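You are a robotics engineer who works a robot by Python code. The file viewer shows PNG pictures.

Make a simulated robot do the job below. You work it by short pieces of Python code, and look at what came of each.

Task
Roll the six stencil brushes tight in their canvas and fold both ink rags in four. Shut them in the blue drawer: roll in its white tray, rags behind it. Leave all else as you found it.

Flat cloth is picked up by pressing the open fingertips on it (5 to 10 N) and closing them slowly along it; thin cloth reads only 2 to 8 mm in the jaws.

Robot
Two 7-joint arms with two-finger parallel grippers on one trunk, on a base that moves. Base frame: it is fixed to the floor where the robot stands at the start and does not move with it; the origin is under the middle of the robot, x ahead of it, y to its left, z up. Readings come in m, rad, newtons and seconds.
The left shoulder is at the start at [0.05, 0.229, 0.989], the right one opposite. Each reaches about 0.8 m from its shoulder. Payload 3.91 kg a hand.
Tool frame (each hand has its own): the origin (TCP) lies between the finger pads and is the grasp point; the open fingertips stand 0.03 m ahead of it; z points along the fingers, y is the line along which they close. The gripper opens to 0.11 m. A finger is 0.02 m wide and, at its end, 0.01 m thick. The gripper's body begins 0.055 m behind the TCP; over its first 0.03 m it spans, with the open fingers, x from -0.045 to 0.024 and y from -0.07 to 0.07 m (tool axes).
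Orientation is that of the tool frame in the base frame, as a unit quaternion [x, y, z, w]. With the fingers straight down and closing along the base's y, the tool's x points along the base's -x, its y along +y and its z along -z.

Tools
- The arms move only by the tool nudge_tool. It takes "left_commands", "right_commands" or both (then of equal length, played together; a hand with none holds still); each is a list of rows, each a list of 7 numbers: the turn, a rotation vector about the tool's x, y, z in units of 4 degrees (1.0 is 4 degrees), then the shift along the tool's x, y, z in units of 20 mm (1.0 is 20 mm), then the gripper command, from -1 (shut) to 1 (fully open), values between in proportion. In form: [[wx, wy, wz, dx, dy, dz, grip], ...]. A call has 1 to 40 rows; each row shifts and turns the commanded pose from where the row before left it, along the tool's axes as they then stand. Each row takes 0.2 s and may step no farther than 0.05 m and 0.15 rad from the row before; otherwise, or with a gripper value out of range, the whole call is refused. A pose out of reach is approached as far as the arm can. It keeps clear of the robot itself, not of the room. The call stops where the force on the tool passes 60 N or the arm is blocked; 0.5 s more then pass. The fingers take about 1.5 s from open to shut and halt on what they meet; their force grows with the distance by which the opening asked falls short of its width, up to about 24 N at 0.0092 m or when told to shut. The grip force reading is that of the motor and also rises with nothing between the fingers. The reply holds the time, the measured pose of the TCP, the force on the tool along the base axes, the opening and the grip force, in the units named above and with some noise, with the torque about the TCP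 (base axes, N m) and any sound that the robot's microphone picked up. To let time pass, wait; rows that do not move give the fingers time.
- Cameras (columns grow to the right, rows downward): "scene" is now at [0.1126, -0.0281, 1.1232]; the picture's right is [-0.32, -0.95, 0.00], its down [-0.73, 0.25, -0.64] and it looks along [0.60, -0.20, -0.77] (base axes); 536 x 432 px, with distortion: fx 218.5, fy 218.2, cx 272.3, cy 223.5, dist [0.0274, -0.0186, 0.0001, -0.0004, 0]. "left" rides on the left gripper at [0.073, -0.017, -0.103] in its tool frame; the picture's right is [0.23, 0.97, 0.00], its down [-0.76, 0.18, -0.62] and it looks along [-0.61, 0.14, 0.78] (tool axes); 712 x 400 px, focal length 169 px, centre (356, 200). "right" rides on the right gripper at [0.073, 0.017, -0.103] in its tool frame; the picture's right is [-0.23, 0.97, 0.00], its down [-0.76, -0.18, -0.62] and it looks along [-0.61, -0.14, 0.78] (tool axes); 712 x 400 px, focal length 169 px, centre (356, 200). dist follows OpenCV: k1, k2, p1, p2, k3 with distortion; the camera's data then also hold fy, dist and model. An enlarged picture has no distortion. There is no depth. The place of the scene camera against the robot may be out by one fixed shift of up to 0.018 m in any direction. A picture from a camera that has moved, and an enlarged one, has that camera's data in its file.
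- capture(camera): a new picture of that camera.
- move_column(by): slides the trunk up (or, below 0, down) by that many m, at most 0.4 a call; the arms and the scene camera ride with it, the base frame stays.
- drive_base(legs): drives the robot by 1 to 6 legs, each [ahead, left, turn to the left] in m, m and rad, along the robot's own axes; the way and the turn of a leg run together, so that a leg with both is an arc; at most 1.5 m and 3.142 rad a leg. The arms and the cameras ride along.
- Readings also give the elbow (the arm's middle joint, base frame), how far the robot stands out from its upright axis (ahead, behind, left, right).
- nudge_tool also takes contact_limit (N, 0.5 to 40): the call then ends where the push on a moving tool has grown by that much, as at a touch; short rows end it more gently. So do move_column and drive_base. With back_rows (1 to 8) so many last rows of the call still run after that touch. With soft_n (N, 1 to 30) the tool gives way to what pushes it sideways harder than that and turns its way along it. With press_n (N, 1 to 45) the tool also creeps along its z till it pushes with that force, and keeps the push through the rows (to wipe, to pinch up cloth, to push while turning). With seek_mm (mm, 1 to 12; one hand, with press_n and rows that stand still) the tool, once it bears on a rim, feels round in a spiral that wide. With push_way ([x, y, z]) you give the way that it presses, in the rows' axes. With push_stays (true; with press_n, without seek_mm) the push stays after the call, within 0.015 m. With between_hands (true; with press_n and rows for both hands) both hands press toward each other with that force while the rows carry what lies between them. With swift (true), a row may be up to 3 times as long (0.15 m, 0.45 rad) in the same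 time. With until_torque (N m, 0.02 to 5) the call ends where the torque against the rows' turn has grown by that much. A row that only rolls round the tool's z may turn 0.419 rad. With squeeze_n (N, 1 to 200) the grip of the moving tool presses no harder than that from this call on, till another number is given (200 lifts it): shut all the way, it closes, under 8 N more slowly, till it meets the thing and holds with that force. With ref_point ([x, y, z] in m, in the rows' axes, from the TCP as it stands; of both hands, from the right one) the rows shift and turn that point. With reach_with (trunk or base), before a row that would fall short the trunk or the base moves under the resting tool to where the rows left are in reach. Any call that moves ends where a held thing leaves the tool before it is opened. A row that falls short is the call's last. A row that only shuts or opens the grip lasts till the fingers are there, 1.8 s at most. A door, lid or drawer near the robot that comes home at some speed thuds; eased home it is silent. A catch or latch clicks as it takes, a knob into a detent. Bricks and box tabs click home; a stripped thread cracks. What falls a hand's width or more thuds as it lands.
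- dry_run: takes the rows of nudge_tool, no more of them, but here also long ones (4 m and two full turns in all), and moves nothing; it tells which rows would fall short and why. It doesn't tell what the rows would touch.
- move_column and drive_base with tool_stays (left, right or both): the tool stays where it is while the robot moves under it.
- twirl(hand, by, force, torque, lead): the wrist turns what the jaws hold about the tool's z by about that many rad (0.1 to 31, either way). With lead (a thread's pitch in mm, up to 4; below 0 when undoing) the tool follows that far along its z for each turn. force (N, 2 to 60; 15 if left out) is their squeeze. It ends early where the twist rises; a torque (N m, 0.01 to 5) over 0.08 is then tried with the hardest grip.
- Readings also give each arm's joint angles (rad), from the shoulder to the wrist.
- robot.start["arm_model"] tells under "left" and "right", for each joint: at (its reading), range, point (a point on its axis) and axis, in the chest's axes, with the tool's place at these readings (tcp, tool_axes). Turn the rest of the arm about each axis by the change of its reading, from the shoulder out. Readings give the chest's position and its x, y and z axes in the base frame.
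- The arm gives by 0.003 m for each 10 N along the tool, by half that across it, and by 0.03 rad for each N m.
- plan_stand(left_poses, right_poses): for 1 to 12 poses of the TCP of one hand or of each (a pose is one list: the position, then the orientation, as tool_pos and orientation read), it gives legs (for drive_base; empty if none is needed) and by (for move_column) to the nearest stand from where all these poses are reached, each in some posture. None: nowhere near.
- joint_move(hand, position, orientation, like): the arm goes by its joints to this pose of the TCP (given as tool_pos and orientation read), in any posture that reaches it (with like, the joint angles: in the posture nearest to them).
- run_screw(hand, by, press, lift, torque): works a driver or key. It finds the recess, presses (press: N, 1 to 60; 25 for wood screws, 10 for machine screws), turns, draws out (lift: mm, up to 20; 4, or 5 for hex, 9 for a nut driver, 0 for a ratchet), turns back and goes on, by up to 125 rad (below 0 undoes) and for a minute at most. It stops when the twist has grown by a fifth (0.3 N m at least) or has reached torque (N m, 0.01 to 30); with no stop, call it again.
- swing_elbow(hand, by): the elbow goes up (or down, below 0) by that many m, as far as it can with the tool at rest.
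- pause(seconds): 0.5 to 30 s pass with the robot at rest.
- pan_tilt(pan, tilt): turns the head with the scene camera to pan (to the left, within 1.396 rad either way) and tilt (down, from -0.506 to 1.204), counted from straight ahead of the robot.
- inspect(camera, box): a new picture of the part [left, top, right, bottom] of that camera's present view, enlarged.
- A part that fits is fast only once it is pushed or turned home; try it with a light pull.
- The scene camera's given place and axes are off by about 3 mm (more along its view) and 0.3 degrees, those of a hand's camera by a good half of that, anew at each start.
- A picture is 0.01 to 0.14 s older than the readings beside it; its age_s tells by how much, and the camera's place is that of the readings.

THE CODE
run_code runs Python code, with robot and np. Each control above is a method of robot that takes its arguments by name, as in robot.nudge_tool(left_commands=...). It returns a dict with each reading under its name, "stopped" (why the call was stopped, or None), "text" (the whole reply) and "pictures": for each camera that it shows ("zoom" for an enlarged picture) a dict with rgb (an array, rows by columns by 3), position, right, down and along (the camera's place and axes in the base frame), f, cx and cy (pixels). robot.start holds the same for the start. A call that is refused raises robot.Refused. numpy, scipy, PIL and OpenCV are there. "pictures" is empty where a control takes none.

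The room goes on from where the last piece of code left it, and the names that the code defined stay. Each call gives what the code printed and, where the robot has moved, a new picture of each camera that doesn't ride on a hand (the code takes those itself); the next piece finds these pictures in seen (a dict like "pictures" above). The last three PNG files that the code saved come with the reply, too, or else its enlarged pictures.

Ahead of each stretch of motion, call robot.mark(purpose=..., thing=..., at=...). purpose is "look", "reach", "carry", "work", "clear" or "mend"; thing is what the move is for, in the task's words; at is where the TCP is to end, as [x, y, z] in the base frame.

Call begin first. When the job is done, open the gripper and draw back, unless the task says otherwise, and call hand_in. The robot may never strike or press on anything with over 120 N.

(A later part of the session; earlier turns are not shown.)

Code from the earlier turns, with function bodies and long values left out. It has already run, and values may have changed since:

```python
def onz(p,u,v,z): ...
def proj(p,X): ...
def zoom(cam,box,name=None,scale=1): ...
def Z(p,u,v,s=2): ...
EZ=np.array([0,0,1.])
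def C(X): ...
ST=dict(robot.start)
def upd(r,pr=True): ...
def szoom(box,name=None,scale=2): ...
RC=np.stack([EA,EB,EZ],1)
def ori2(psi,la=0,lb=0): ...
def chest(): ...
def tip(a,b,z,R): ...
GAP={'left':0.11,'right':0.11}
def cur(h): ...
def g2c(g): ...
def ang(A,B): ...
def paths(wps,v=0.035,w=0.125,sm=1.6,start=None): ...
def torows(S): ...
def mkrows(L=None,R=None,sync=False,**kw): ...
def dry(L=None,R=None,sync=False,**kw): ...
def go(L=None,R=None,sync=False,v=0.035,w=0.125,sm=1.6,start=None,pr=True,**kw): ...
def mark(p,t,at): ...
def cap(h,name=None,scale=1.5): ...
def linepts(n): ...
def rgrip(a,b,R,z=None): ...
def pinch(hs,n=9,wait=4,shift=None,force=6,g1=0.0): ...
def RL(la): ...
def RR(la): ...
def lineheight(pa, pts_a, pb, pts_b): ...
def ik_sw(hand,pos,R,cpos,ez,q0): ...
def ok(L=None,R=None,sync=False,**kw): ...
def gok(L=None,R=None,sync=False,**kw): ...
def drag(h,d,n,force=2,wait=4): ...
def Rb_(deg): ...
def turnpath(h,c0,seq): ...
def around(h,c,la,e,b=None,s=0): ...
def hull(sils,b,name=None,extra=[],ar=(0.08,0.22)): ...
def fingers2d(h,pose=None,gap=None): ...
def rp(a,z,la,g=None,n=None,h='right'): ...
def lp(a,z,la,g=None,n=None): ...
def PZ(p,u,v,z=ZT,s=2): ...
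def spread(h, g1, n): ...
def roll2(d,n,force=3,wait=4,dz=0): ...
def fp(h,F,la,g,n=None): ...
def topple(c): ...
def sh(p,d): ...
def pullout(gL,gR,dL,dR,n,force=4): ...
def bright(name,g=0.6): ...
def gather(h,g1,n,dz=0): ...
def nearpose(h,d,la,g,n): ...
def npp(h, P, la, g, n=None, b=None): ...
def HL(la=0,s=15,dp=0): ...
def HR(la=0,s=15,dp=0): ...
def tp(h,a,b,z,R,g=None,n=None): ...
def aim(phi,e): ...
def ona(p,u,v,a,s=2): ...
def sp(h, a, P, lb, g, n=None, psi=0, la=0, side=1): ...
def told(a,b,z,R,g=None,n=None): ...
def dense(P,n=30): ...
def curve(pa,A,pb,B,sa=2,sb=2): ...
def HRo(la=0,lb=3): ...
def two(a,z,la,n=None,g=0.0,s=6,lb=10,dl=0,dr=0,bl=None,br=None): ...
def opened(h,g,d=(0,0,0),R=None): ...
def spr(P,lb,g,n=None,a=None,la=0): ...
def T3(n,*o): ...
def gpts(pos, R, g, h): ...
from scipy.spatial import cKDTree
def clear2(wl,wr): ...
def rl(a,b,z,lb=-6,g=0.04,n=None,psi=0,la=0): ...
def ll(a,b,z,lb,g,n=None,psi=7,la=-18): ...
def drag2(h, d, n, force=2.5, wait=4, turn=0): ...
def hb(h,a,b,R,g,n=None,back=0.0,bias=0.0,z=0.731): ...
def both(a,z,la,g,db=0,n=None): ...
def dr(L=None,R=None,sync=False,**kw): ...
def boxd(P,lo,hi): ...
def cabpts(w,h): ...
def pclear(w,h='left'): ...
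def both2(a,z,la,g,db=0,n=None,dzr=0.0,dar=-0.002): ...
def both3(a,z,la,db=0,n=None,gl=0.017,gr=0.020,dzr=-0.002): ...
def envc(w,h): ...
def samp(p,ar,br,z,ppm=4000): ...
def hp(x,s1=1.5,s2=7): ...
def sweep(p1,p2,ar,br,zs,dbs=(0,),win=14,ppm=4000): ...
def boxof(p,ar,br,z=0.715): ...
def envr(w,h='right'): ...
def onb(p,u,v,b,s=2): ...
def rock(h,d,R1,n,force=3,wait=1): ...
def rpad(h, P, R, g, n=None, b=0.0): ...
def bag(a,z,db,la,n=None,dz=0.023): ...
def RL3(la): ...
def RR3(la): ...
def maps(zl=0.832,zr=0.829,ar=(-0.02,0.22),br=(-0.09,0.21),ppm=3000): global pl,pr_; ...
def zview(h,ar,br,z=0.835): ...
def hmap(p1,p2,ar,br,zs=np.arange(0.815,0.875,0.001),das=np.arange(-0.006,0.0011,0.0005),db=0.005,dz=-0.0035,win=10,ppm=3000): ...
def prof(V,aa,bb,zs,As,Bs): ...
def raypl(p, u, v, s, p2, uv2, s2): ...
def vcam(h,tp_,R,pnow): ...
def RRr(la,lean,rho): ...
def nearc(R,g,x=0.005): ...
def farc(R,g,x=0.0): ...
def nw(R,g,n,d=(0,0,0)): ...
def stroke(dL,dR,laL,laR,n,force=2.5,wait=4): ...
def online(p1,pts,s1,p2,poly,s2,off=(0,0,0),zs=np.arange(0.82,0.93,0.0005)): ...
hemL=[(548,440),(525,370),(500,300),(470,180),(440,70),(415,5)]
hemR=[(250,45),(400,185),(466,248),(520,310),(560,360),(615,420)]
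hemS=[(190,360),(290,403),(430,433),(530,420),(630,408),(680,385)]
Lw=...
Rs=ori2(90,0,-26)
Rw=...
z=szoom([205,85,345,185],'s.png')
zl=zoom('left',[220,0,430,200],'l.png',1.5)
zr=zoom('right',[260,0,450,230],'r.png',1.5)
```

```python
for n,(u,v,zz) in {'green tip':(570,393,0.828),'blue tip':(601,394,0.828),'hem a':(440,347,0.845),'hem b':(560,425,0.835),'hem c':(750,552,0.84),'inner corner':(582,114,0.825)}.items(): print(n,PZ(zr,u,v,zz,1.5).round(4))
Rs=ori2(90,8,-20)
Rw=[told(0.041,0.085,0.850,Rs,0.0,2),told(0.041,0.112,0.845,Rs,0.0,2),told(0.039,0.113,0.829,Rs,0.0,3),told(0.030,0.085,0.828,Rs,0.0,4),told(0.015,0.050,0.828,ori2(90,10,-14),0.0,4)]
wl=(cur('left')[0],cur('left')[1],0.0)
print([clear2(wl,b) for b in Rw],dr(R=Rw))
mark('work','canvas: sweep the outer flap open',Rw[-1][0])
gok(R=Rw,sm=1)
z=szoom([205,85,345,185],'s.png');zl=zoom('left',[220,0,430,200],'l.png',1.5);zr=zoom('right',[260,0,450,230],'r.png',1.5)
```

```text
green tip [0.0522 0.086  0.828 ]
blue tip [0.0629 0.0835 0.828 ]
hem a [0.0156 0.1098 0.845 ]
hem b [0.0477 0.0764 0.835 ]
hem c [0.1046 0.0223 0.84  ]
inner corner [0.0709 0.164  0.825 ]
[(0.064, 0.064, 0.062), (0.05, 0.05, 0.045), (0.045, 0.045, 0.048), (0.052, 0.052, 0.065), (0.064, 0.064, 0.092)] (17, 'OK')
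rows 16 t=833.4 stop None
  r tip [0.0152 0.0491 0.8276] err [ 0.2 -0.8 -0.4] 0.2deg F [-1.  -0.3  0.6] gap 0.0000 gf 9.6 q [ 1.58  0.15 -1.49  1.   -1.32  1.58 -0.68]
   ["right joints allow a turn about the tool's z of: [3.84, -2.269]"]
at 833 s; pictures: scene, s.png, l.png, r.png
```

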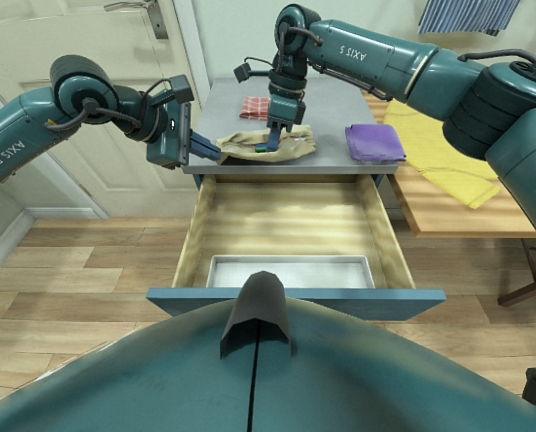

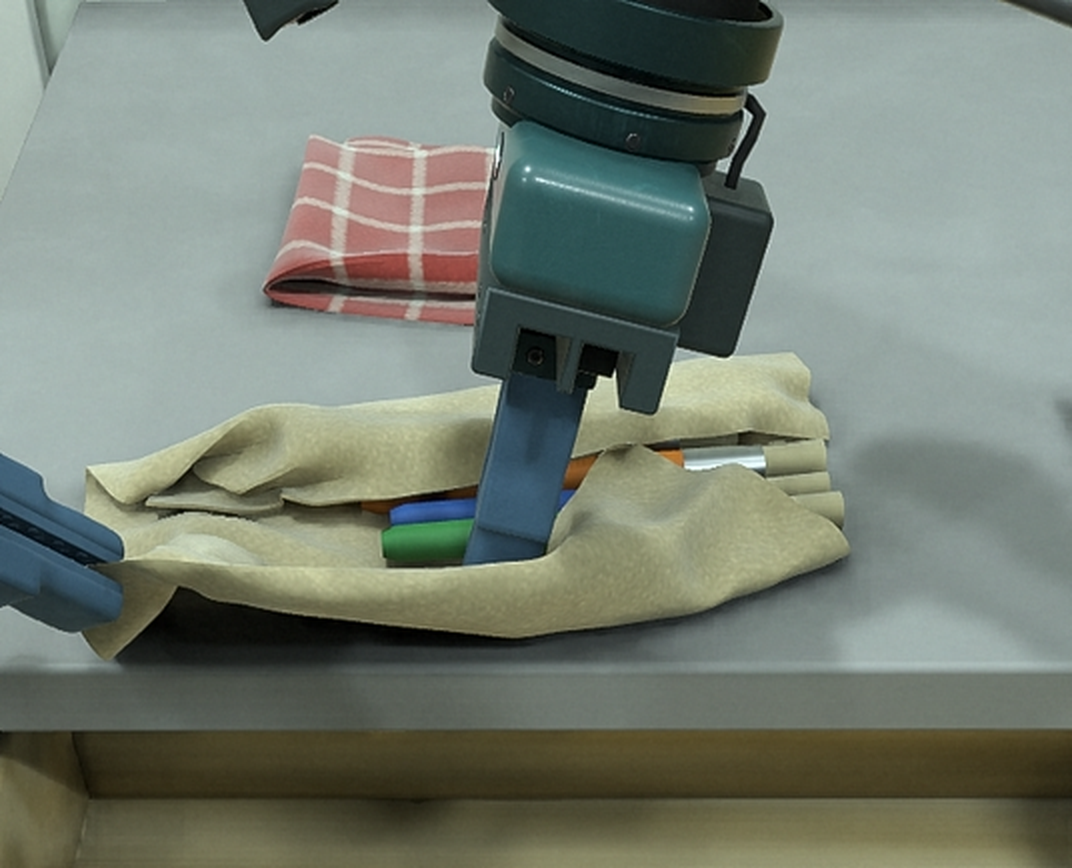

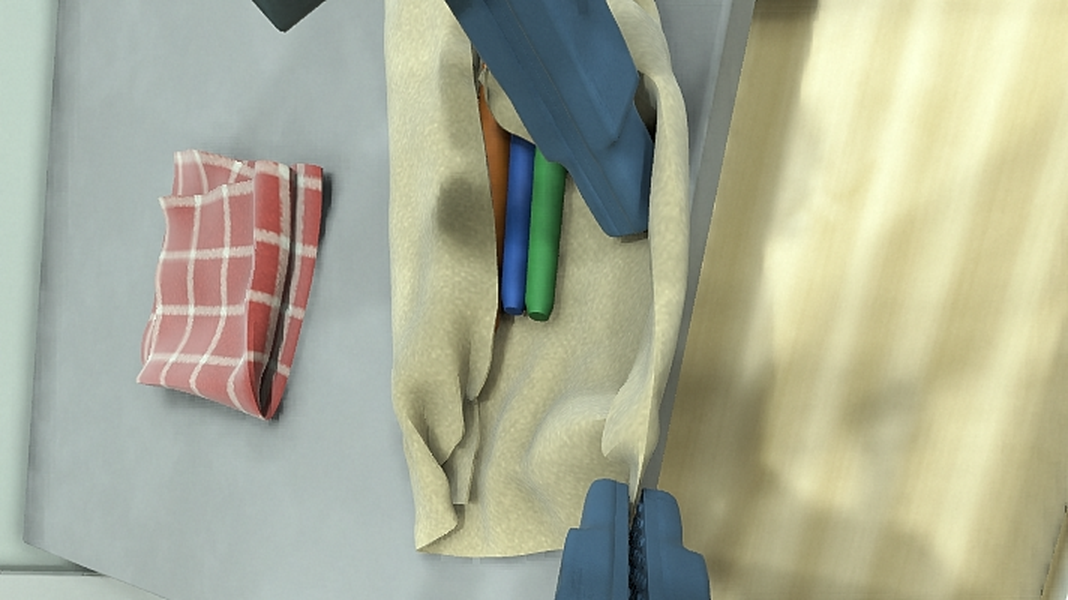

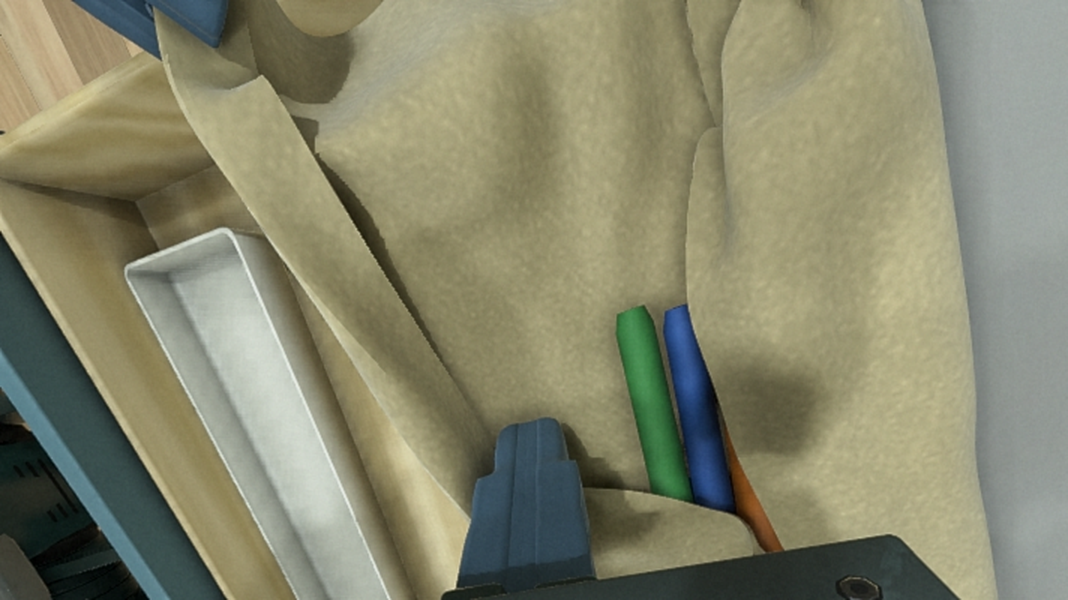

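```python
Rs=ori2(90,10,-8)
Rw=[told(0.003,0.015,0.828,Rs,0.0,4),told(-0.015,-0.018,0.826,Rs,0.0,4),told(-0.040,-0.040,0.820,Rs,0.0,4)]
Lw=[tp('left',-0.022,0.153,0.860,ori2(-90,-28,32),0.0,4),tp('left',-0.030,0.155,0.850,ori2(-90,-28,32),0.0,4),tp('left',-0.036,0.157,0.838,ori2(-90,-28,32),0.0,4)]
print([envr(w[:3],'left') for w in Lw[-1:]],[envr(w[:3]) for w in Rw[-1:]])
mark('work','canvas: sweep the outer flap open',Rw[-1][0])
gok(L=Lw,R=Rw,sync=True,sm=1)
z=szoom([205,95,345,195],'s.png');zl=zoom('left',[200,0,430,200],'l.png',1.5);zr=zoom('right',[280,0,520,230],'r.png',1.5)
```

```text
[[0.163, 0.161, 0.359, 0.067, 0.412, 0.021]] [[0.216, 0.213, 0.159, 0.238, 0.193, 0.022]]
rows 13 t=836.5 stop None
  l tip [-0.0368  0.1572  0.8374] err [-0.8  0.1 -0.6] 0.3deg F [ 0.3 -0.6  0.3] gap 0.0027 gf 14.9 q [ 1.1   0.96 -1.04  2.07 -1.82  1.09 -0.68]
  r tip [-0.0399 -0.0393  0.8204] err [0.1 0.8 0.4] 0.2deg F [-1.2 -0.5  0.7] gap 0.0000 gf 9.9 q [ 1.59  0.46 -1.52  1.46 -1.34  1.61 -0.55]
   ["left joints allow a turn about the tool's z of: [2.269, -4.189]", "right joints allow a turn about the tool's z of: [3.665, -2.443]"]
at 837 s; pictures: scene, s.png, l.png, r.png
```

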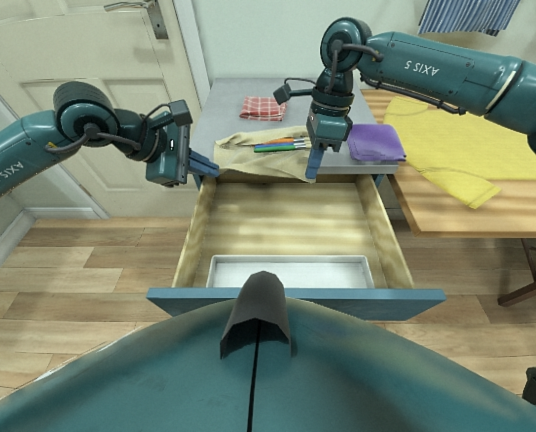

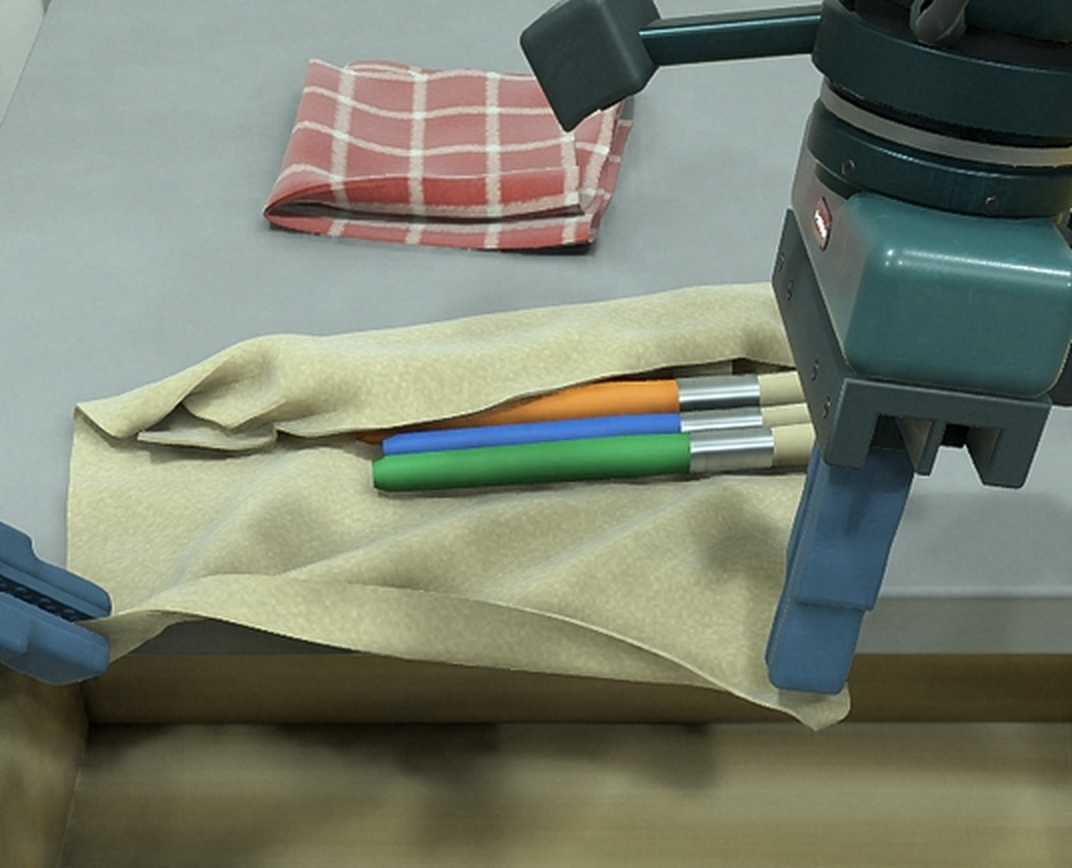

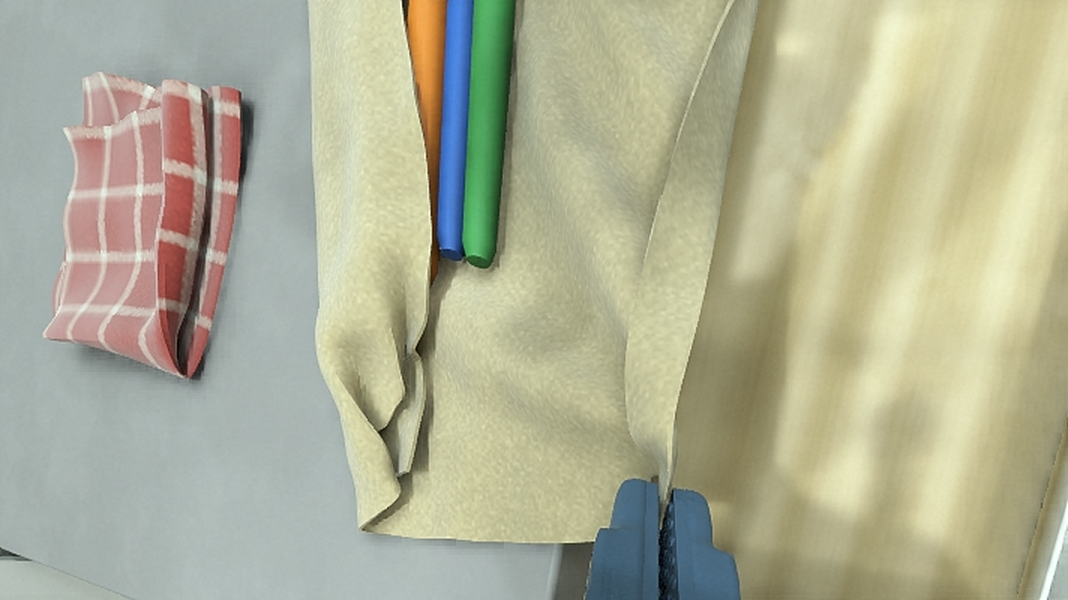

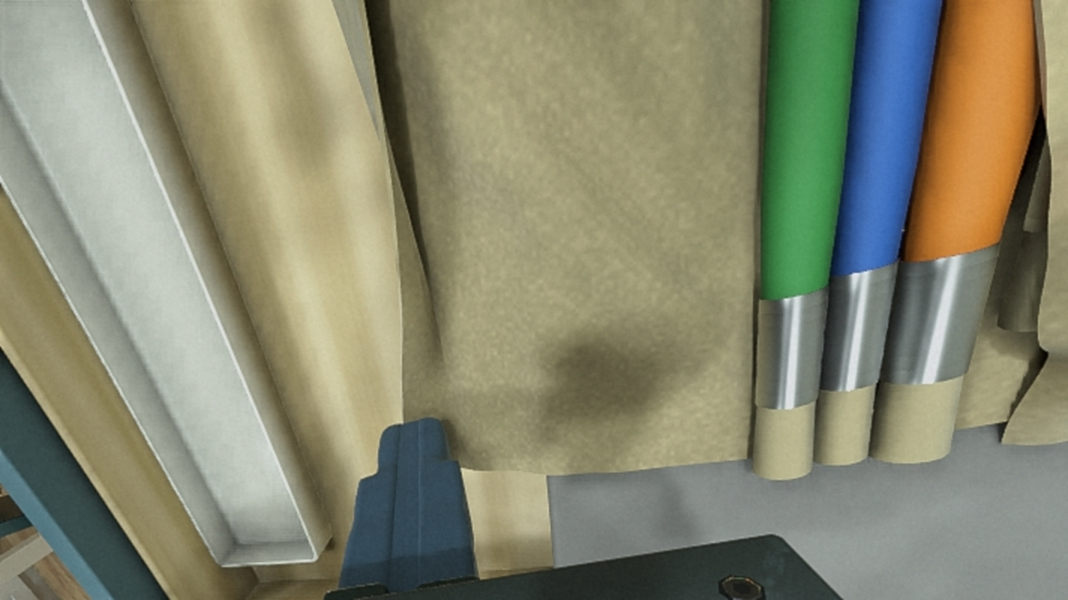

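```python
for n,(u,v,zz) in {'green':(783,476,0.829),'blue':(840,461,0.829),'orange':(910,459,0.831),'4th head':(1020,331,0.828),'edge front':(560,474,0.82),'edge at green':(745,460,0.82),'edge rear':(985,425,0.82),'flap corner':(1002,443,0.832)}.items(): print(n,PZ(zr,u,v,zz,1.5).round(4))
print(C(zr['position']))
for n,(u,v,zz) in {'green tip':(374,472,0.829),'orange tip':(357,437,0.827),'green ferrule':(690,452,0.83),'left edge front':(68,565,0.823),'left rear':(76,405,0.826),'rear mid':(500,315,0.84),'rear right':(740,283,0.838)}.items(): print(n,PZ(z,u,v,zz).round(4))
pr_=cap('right','r.png',2)
```

```text
green [ 0.0636 -0.0581  0.829 ]
blue [ 0.0759 -0.0552  0.829 ]
orange [ 0.0896 -0.0556  0.831 ]
4th head [ 0.1033 -0.0278  0.828 ]
edge front [ 0.0048 -0.0543  0.82  ]
edge at green [ 0.0574 -0.0565  0.82  ]
edge rear [ 0.1106 -0.0539  0.82  ]
flap corner [ 0.1058 -0.0532  0.832 ]
[0.0014 0.0148 0.9571]
green tip [0.047  0.0808 0.829 ]
orange tip [0.0683 0.0875 0.827 ]
green ferrule [ 0.0561 -0.0169  0.83  ]
left edge front [0.0095 0.1703 0.823 ]
left rear [0.0872 0.1796 0.826 ]
rear mid [0.1167 0.0425 0.84  ]
rear right [ 0.1401 -0.0381  0.838 ]
at 837 s; pictures: r.png
```

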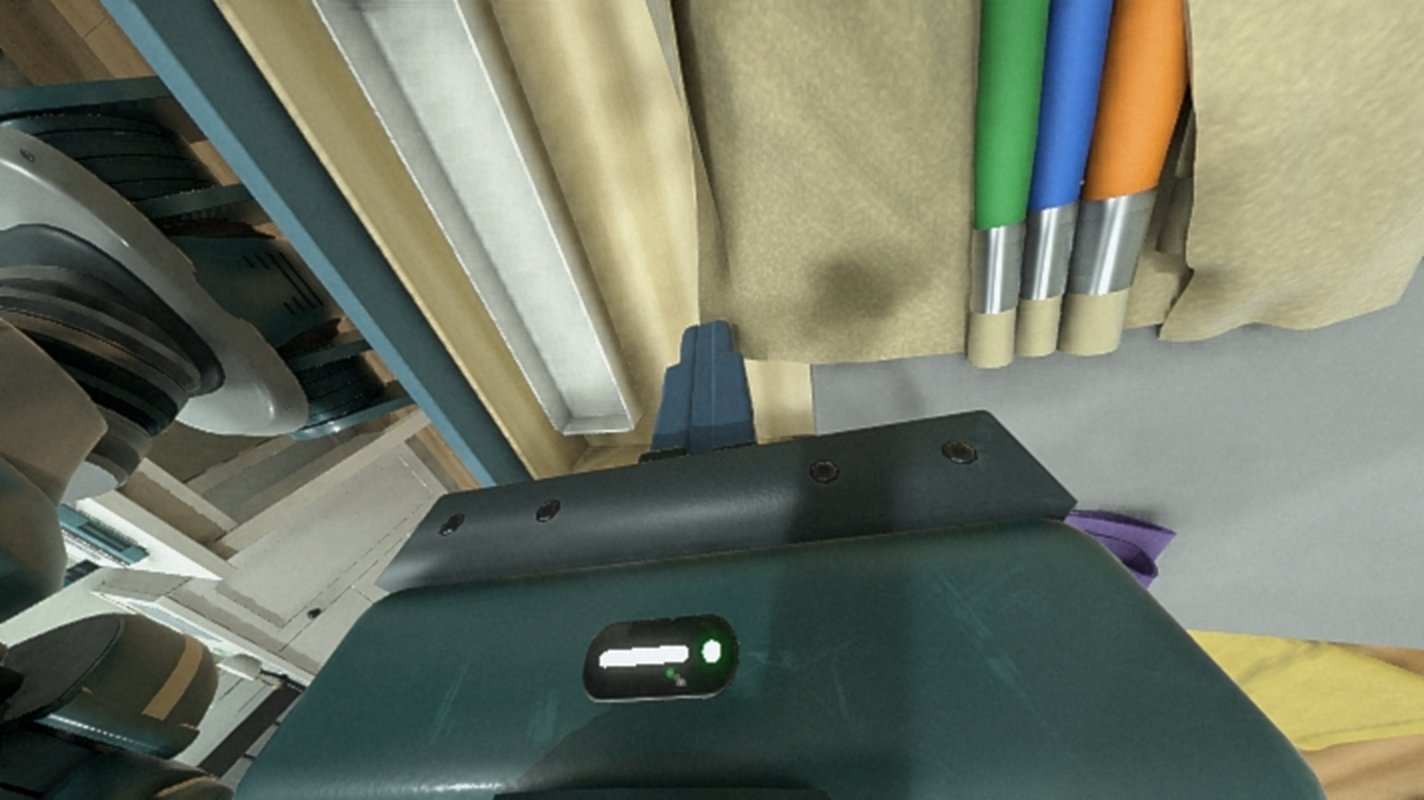

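```python
Rp=ori2(90,0,-12)
pL,RmL=cur('left')
mark('clear','canvas: let go of the tail',pL-RmL[:,2]*0.035)
Lw=[(pL,RmL,0.022,3),(pL-RmL[:,2]*0.035,RmL,0.024,3),tp('left',0.0,0.14,0.885,RL3(-10),0.01,4),tp('left',0.026,0.086,0.858,RL3(0),0.0,4),tp('left',0.027,0.082,0.833,RL3(0),0.0,3)]
Rw=[told(-0.038,-0.055,0.838,ori2(90,9,-8),0.0,3),told(-0.005,-0.078,0.858,ori2(90,6,-9),0.004,3),told(0.060,-0.085,0.855,ori2(90,2,-11),0.010,4),told(0.080,-0.079,0.838,Rp,0.010,4),told(0.080,-0.075,0.8255,Rp,0.010,3)]
wE=told(0.0772,-0.038,0.8255,Rp,0.010,7)
print([clear2(a,b) for a,b in zip(Lw,Rw)],clear2(Lw[-1],wE))
gok(L=Lw[:2],R=Rw[:2],sync=True,pr=False)
mark('reach','the three front brushes',Rw[-1][0])
gok(L=Lw[2:],R=Rw[2:],sync=True)
drag('left',[0,0,0],1,4,3)
zr=zoom('right',[280,40,450,220],'r.png',1.5);z=szoom([205,95,345,195],'s.png')
```

```text
[(0.121, 0.121, 0.194), (0.178, 0.178, 0.236), (0.139, 0.139, 0.211), (0.075, 0.075, 0.15), (0.065, 0.065, 0.14)] (0.029, 0.029, 0.103)
rows 13 t=842.5 stop None
  l tip [0.0266 0.0813 0.8338] err [-0.3 -0.6  0.7] 0.5deg F [-0.  -0.4  0.1] gap 0.0000 gf 18.6 q [ 1.32  0.45 -1.12  1.34 -1.51  1.46 -0.75]
  r tip [ 0.0799 -0.0747  0.826 ] err [-0.1  0.3  0.5] 0.1deg F [-1.2 -0.6  0.7] gap 0.0103 gf 0.0 q [ 1.58  0.37 -1.48  1.   -1.44  1.53 -0.93]
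   ["left joints allow a turn about the tool's z of: [2.269, -3.665]", "right joints allow a turn about the tool's z of: [4.014, -2.094]"]
None tip [0.0264 0.081  0.8291] F [-0.1 -0.   2.9]
at 843 s; pictures: scene, r.png, s.png
```

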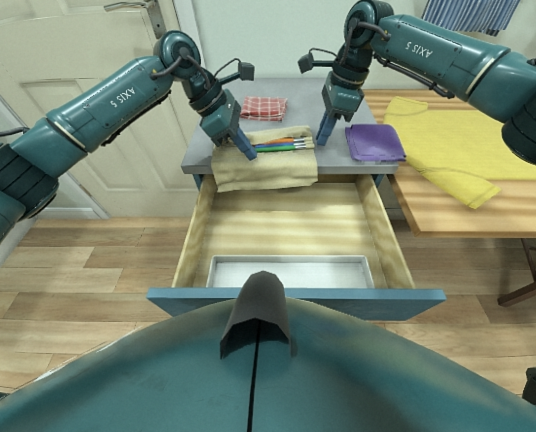

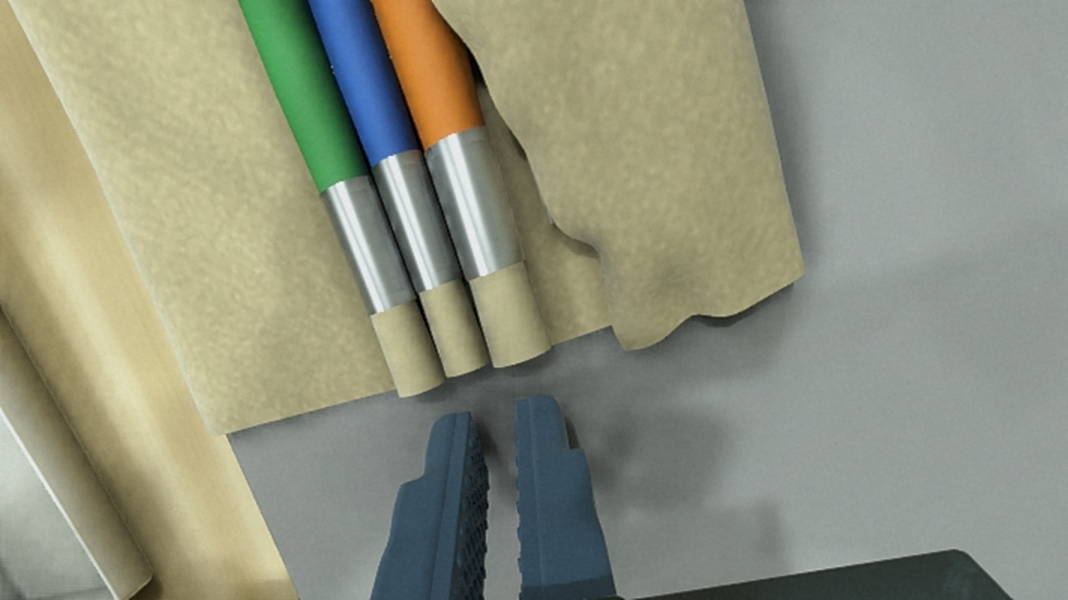

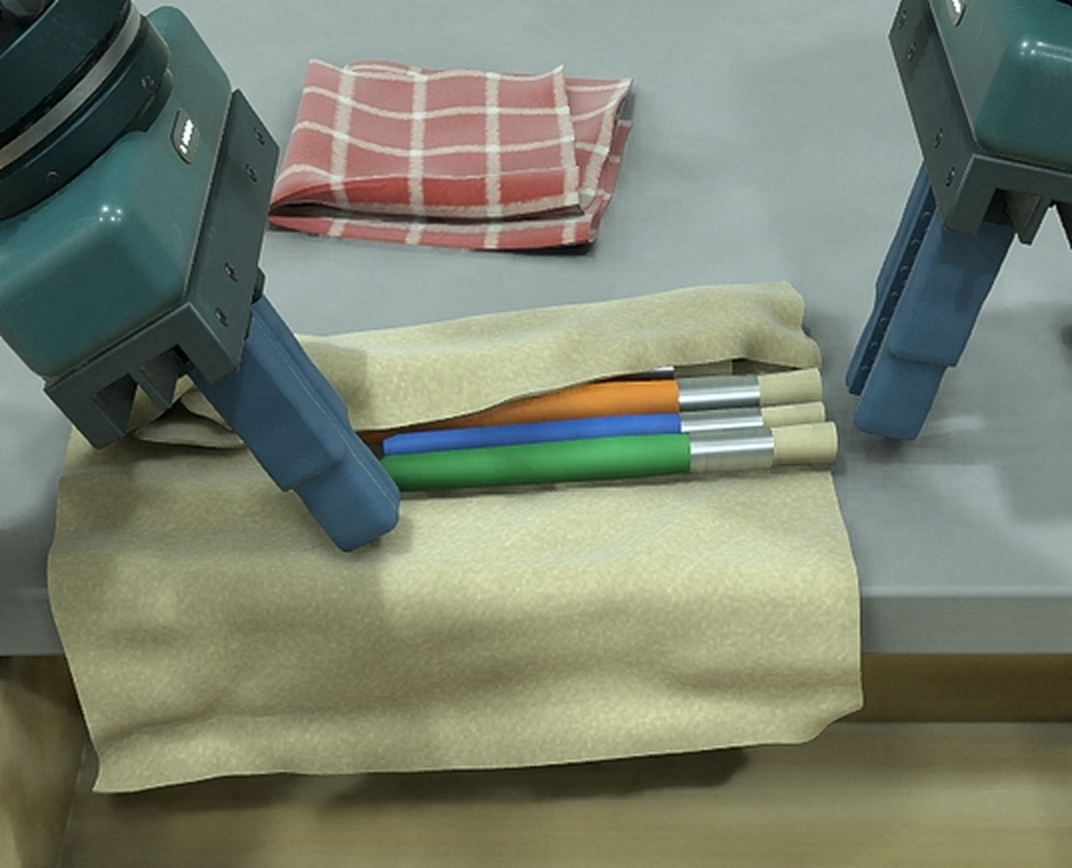

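```python
mark('mend','the three front brushes: centre them on the canvas',wE[0])
gok(R=[told(0.0795,-0.066,0.8255,Rp,0.010,2),told(0.0765,-0.038,0.8255,Rp,0.010,6)],sm=1)
zr=zoom('right',[280,0,450,220],'r.png',1.5);z=szoom([205,95,345,195],'s.png');zl=zoom('left',[240,0,430,220],'l.png',1.5)
```

```text
rows 9 t=845.6 stop None
  r tip [ 0.0769 -0.0376  0.8249] err [ 0.5  0.4 -0.6] 0.1deg F [-1.1 -0.7  0.5] gap 0.0103 gf 0.0 q [ 1.58  0.29 -1.49  0.98 -1.45  1.52 -0.88]
   ["right joints allow a turn about the tool's z of: [3.84, -2.094]"]
at 846 s; pictures: scene, r.png, s.png, l.png
```

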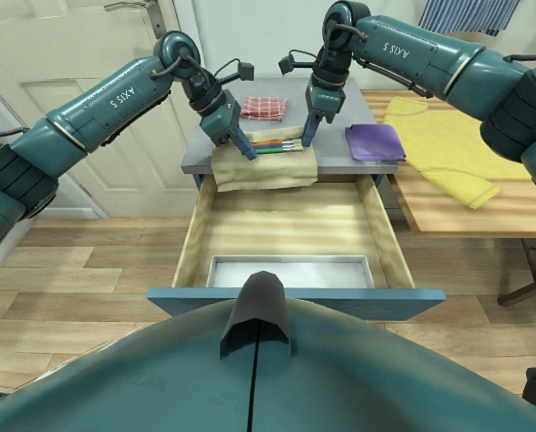

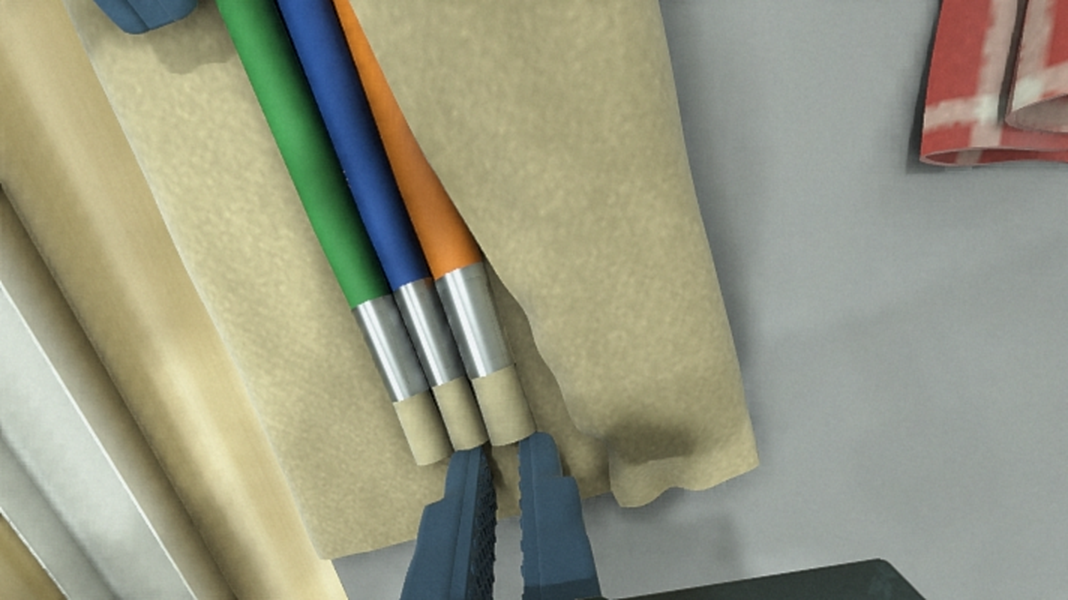

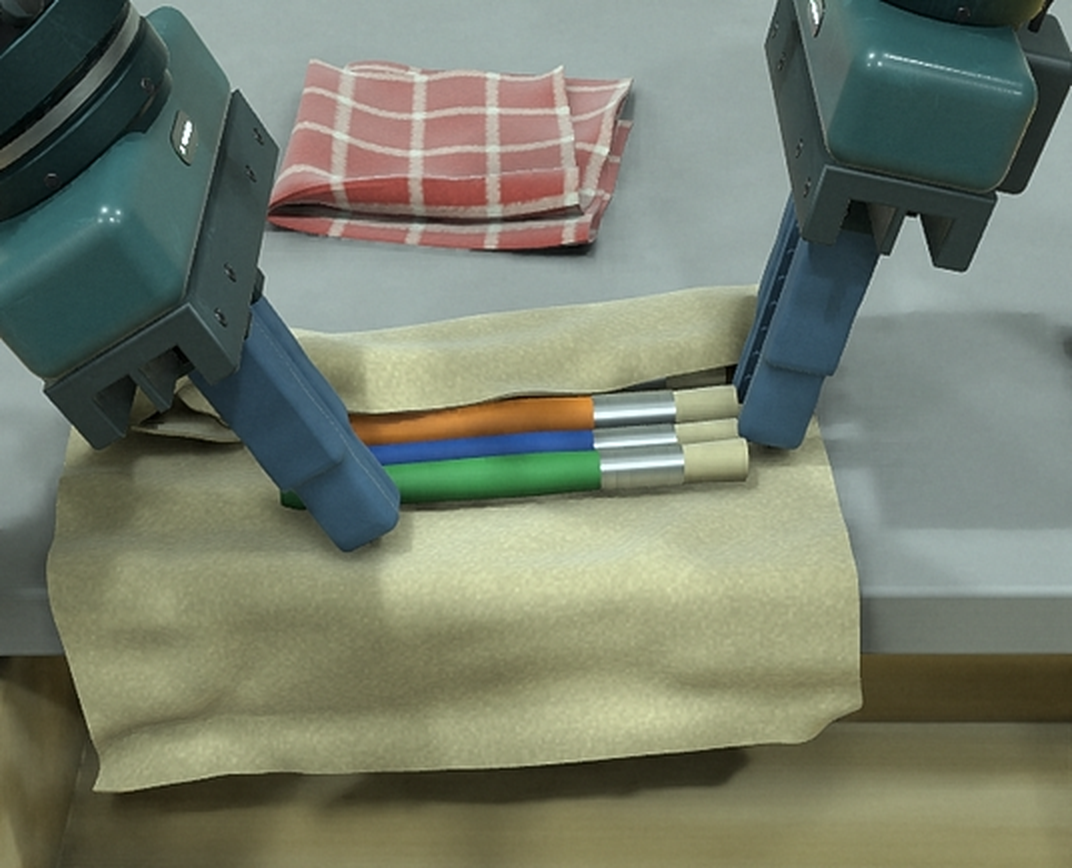

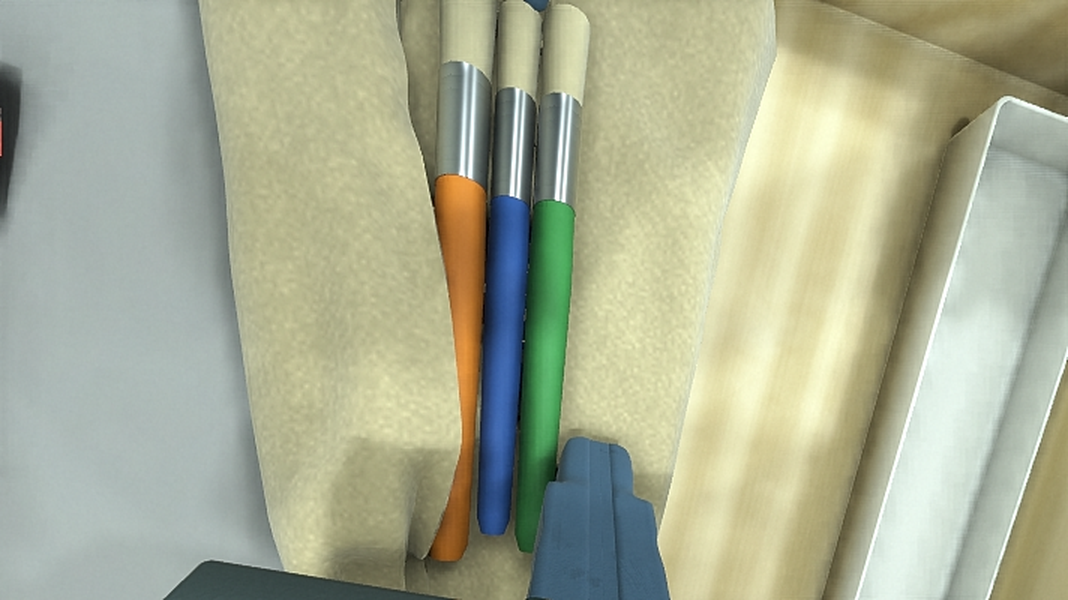

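```python
def slide2(dL,dR,n,force=3.5,wait=3):
    kw={};pw=[]
    for h,d in(('left',dL),('right',dR)):
        p,R=cur(h);g=float(g2c(GAP[h]));D=R.T@(RC@np.array(d,float))/0.02
        S=0.5-0.5*np.cos(np.pi*np.arange(n+1)/n) if n>5 else np.arange(n+1)/n
        kw[h+'_commands']=[[0,0,0,0,0,0,g]]*wait+[[0,0,0,*map(float,D*k),g] for k in np.diff(S)];pw.append(R.T@-EZ)
    r=upd(robot.nudge_tool(press_n=force,push_way=[float(x) for x in np.mean(pw,0)],**kw),False)
    print(r['stopped'],r['time_s'],[l for l in r['text'].split('\n') if 'heard' in l])
    for h in('left','right'):
        p,R=cur(h);print(h,C(p+R[:,2]*0.03).round(4),(RC.T@np.array(ST[h+'_wrist_force'])).round(1))
mark('carry','canvas with the brushes: slide it back',tip(0.072,0.081,0.829,RL3(0)))
slide2([0.047,0,0],[0.034,-0.002,0],8)
z=szoom([205,85,345,185],'s.png');maps(0.832,0.829)
```

```text
None 848.3 []
left [0.0723 0.0811 0.8291] [-0.8 -0.6  3.3]
right [ 0.1098 -0.0407  0.8204] [-1.6 -0.4  2.4]
cams [0.0892 0.0861 0.9804] [0.1272 0.0032 0.9657]
at 848 s; pictures: scene, s.png, b.png, c.png
```

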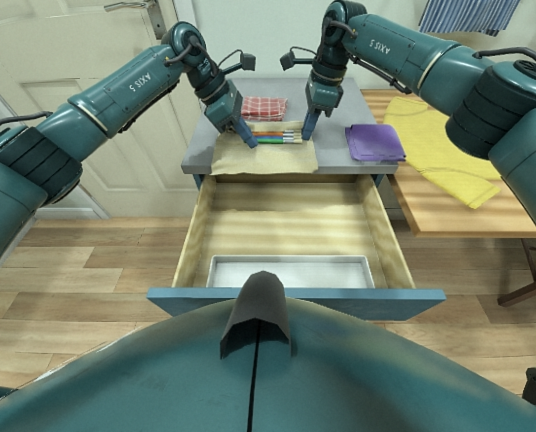

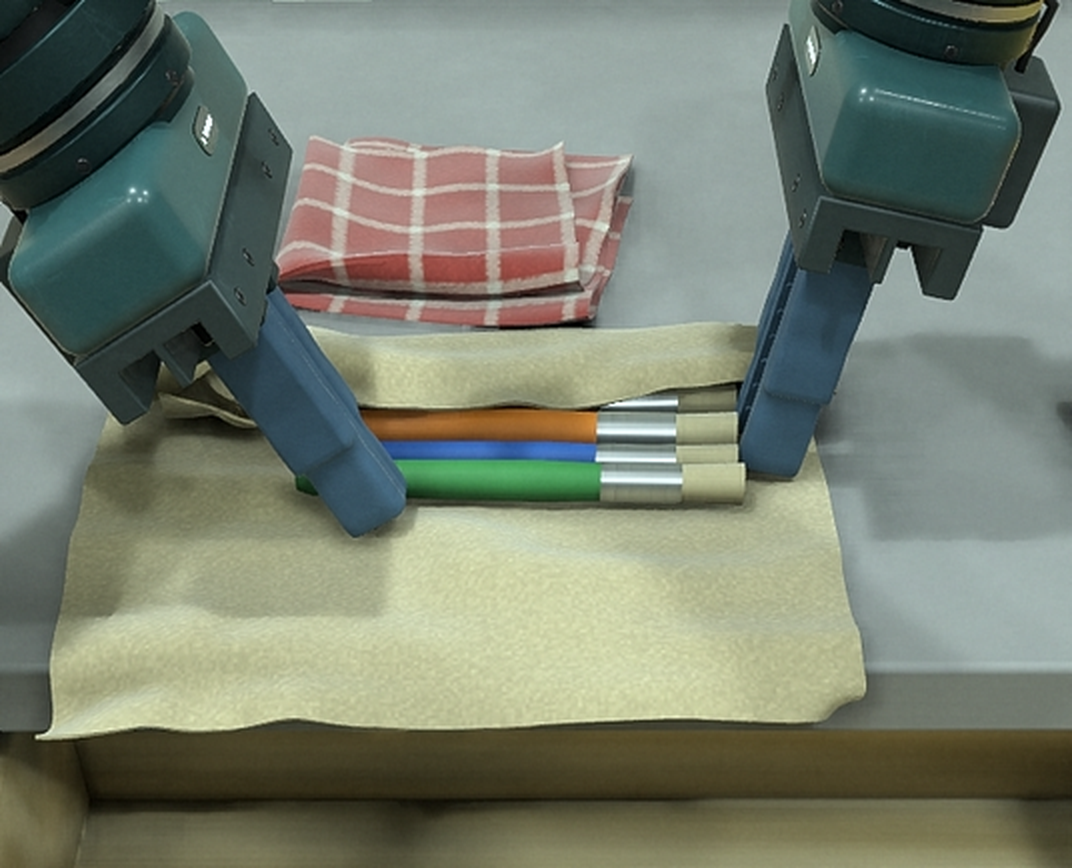

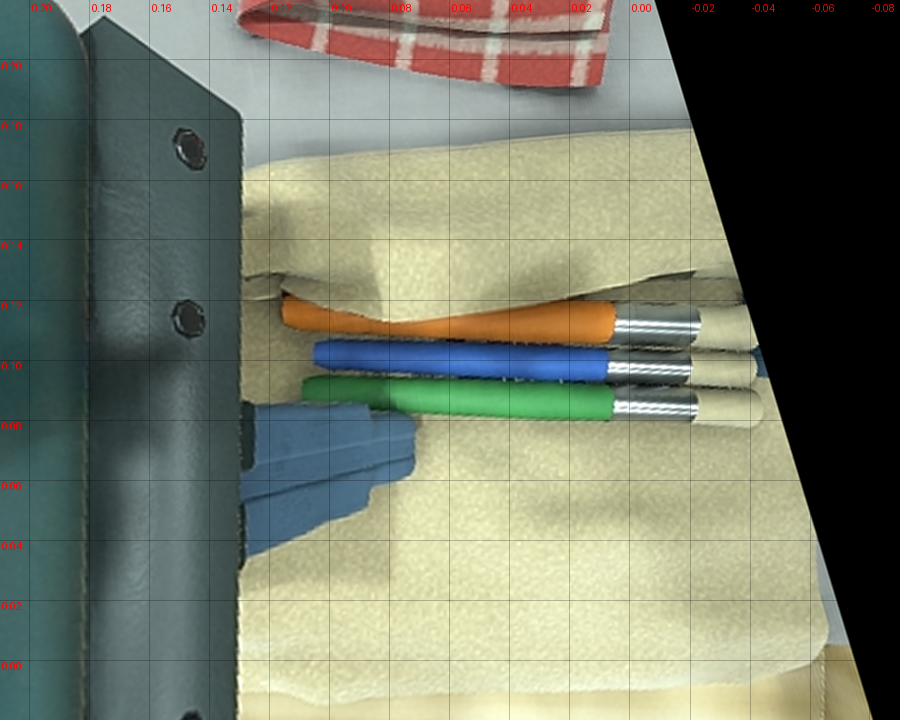

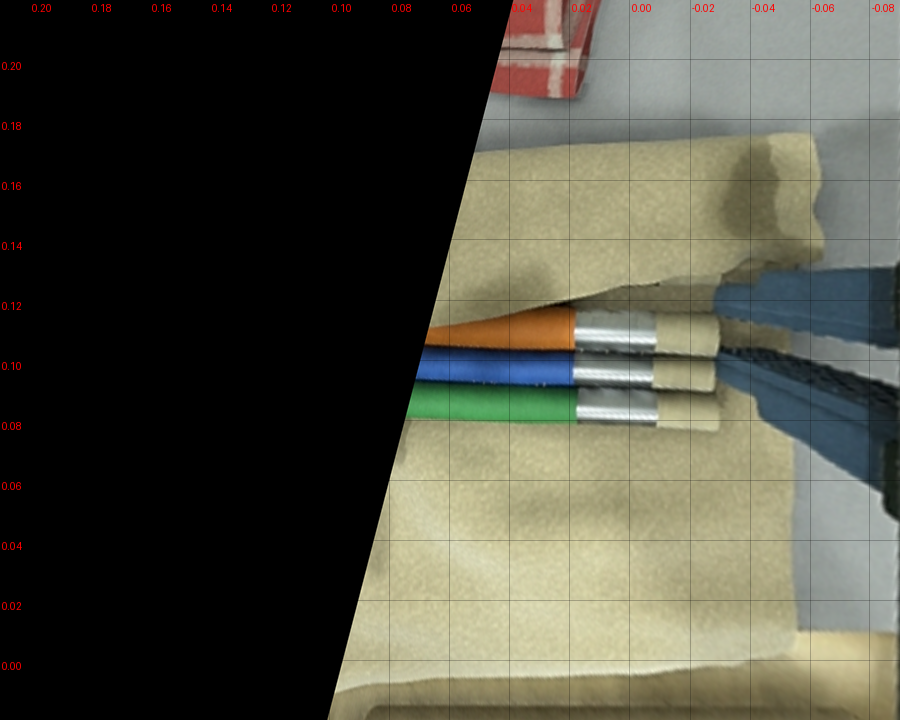

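```python
BL,BRr=0.092,-0.006
Lw=[tp('left',0.070,0.083,0.848,RL3(-4),0.004,2),tp('left',0.112,0.098,0.880,RL3(-18),0.03,5)]
Rw=[told(0.108,-0.048,0.845,ori2(90,-3,-15),0.012,2),tp('right',0.120,-0.012,0.880,RR3(-18),0.03,5)]
print(clear2(Lw[-1],Rw[-1]))
mark('reach','canvas: the inner hem',tip(0.12,0.043,0.88,RR3(-18)))
gok(L=Lw,R=Rw,sync=True)
AR,BR_=(0.07,0.185),(-0.02,0.11)
p1=zview('left',AR,BR_);p2=zview('right',AR,BR_)
sc,da,V,aa,bb,zs=hmap(p1,p2,AR,BR_,db=0.0075,win=8);print(sc,da)
prof(V,aa,bb,zs,np.arange(0.180,0.07,-0.005),np.arange(0.09,-0.016,-0.015))
z=szoom([212,105,322,165],'s.png');zl=zoom('left',[270,0,430,230],'l.png',1.5);zr=zoom('right',[280,0,440,230],'r.png',1.5)
```

```text
(0.061, 0.061, 0.093)
rows 9 t=850.6 stop None
  l tip [0.1134 0.098  0.8776] err [ 1.5 -0.2 -2.3] 0.5deg F [-0.2 -0.7  0.2] gap 0.0292 gf 0.1 q [ 1.42  0.4  -1.11  1.17 -1.64  1.32 -0.97]
  r tip [ 0.1177 -0.0118  0.8751] err [ 0.6  0.1 -1.5] 0.4deg F [-1.4 -0.6  0.6] gap 0.0292 gf 0.0 q [ 1.54  0.43 -1.35  1.16 -1.46  1.18 -0.96]
   ["left joints allow a turn about the tool's z of: [1.92, -4.014]", "right joints allow a turn about the tool's z of: [4.014, -1.92]"]
0.8950372 -0.0019999999999999966
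a\b       0.090     0.075     0.060     0.045     0.030     0.015     0.000    -0.015
0.180  0.823(9)  0.821(9)  0.823(9)  0.827(9)  0.827(9)  0.818(8)  0.837(9)  0.834(9) 
0.175  0.834(9)  0.833(9)  0.837(9)  0.832(9)  0.835(9)  0.833(8)  0.843(9)  0.836(8) 
0.170  0.839(9)  0.839(9)  0.841(9)  0.840(9)  0.840(9)  0.841(8)  0.848(9)  0.818(2) 
0.165  0.841(8)  0.841(9)  0.854(9)  0.841(9)  0.841(9)  0.854(9)  0.850(8)  0.826(2) 
0.160  0.849(3)  0.842(9)  0.866(9)  0.842(9)  0.841(8)  0.865(9)  0.853(3)  0.830(1) 
0.155  0.837(4)  0.842(8)  0.875(9)  0.842(8)  0.842(8)  0.873(8)  0.858(4)  0.854(2) 
0.150  0.843(1)  0.843(6)  0.874(8)  0.842(7)  0.843(7)  0.845(8)  0.860(7)  0.859(3) 
0.145  0.833(3)  0.847(6)  0.866(4)  0.845(6)  0.845(8)  0.845(9)  0.860(8)  0.860(4) 
0.140  0.866(8)  0.849(6)  0.847(5)  0.846(7)  0.845(8)  0.845(7)  0.845(7)  0.820(5) 
0.135  0.866(5)  0.850(8)  0.848(6)  0.846(6)  0.844(6)  0.842(7)  0.844(8)  0.837(8) 
0.130  0.844(3)  0.850(7)  0.847(5)  0.845(5)  0.840(8)  0.841(9)  0.842(9)  0.837(8) 
0.125  0.843(7)  0.848(6)  0.845(7)  0.844(8)  0.845(9)  0.842(9)  0.842(9)  0.827(8) 
0.120  0.818(8)  0.844(7)  0.850(8)  0.853(9)  0.846(9)  0.841(7)  0.843(5)  0.829(8) 
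0.115  0.821(9)  0.824(8)  0.819(8)  0.821(9)  0.846(9)  0.826(8)  0.828(7)  0.826(8) 
0.110  0.821(9)  0.821(9)  0.816(9)  0.825(9)  0.823(9)  0.823(9)  0.828(6)  0.826(8) 
0.105  0.822(9)  0.821(9)  0.816(9)  0.825(9)  0.823(9)  0.823(9)  0.815(7)  0.827(5) 
0.100  0.839(7)  0.817(8)  0.818(9)  0.821(9)  0.824(8)  0.826(8)  0.824(8)  0.841(1) 
0.095  0.865(1)  0.815(9)  0.815(9)  0.819(8)  0.815(7)  0.822(7)  0.827(8)  0.845(2) 
0.090  0.823(3)  0.815(9)  0.815(9)  0.817(9)  0.815(8)  0.822(7)  0.830(7)  0.844(4) 
0.085  0.817(5)  0.816(9)  0.816(9)  0.816(9)  0.815(9)  0.823(5)  0.824(6)  0.819(7) 
0.080  0.827(5)  0.815(9)  0.817(9)  0.816(9)  0.815(9)  0.815(7)  0.821(7)  0.820(6) 
0.075  0.871(5)  0.826(6)  0.815(7)  0.815(8)  0.815(8)  0.815(7)  0.822(7)  0.826(5)
at 851 s; pictures: scene, s.png, l.png, r.png
```

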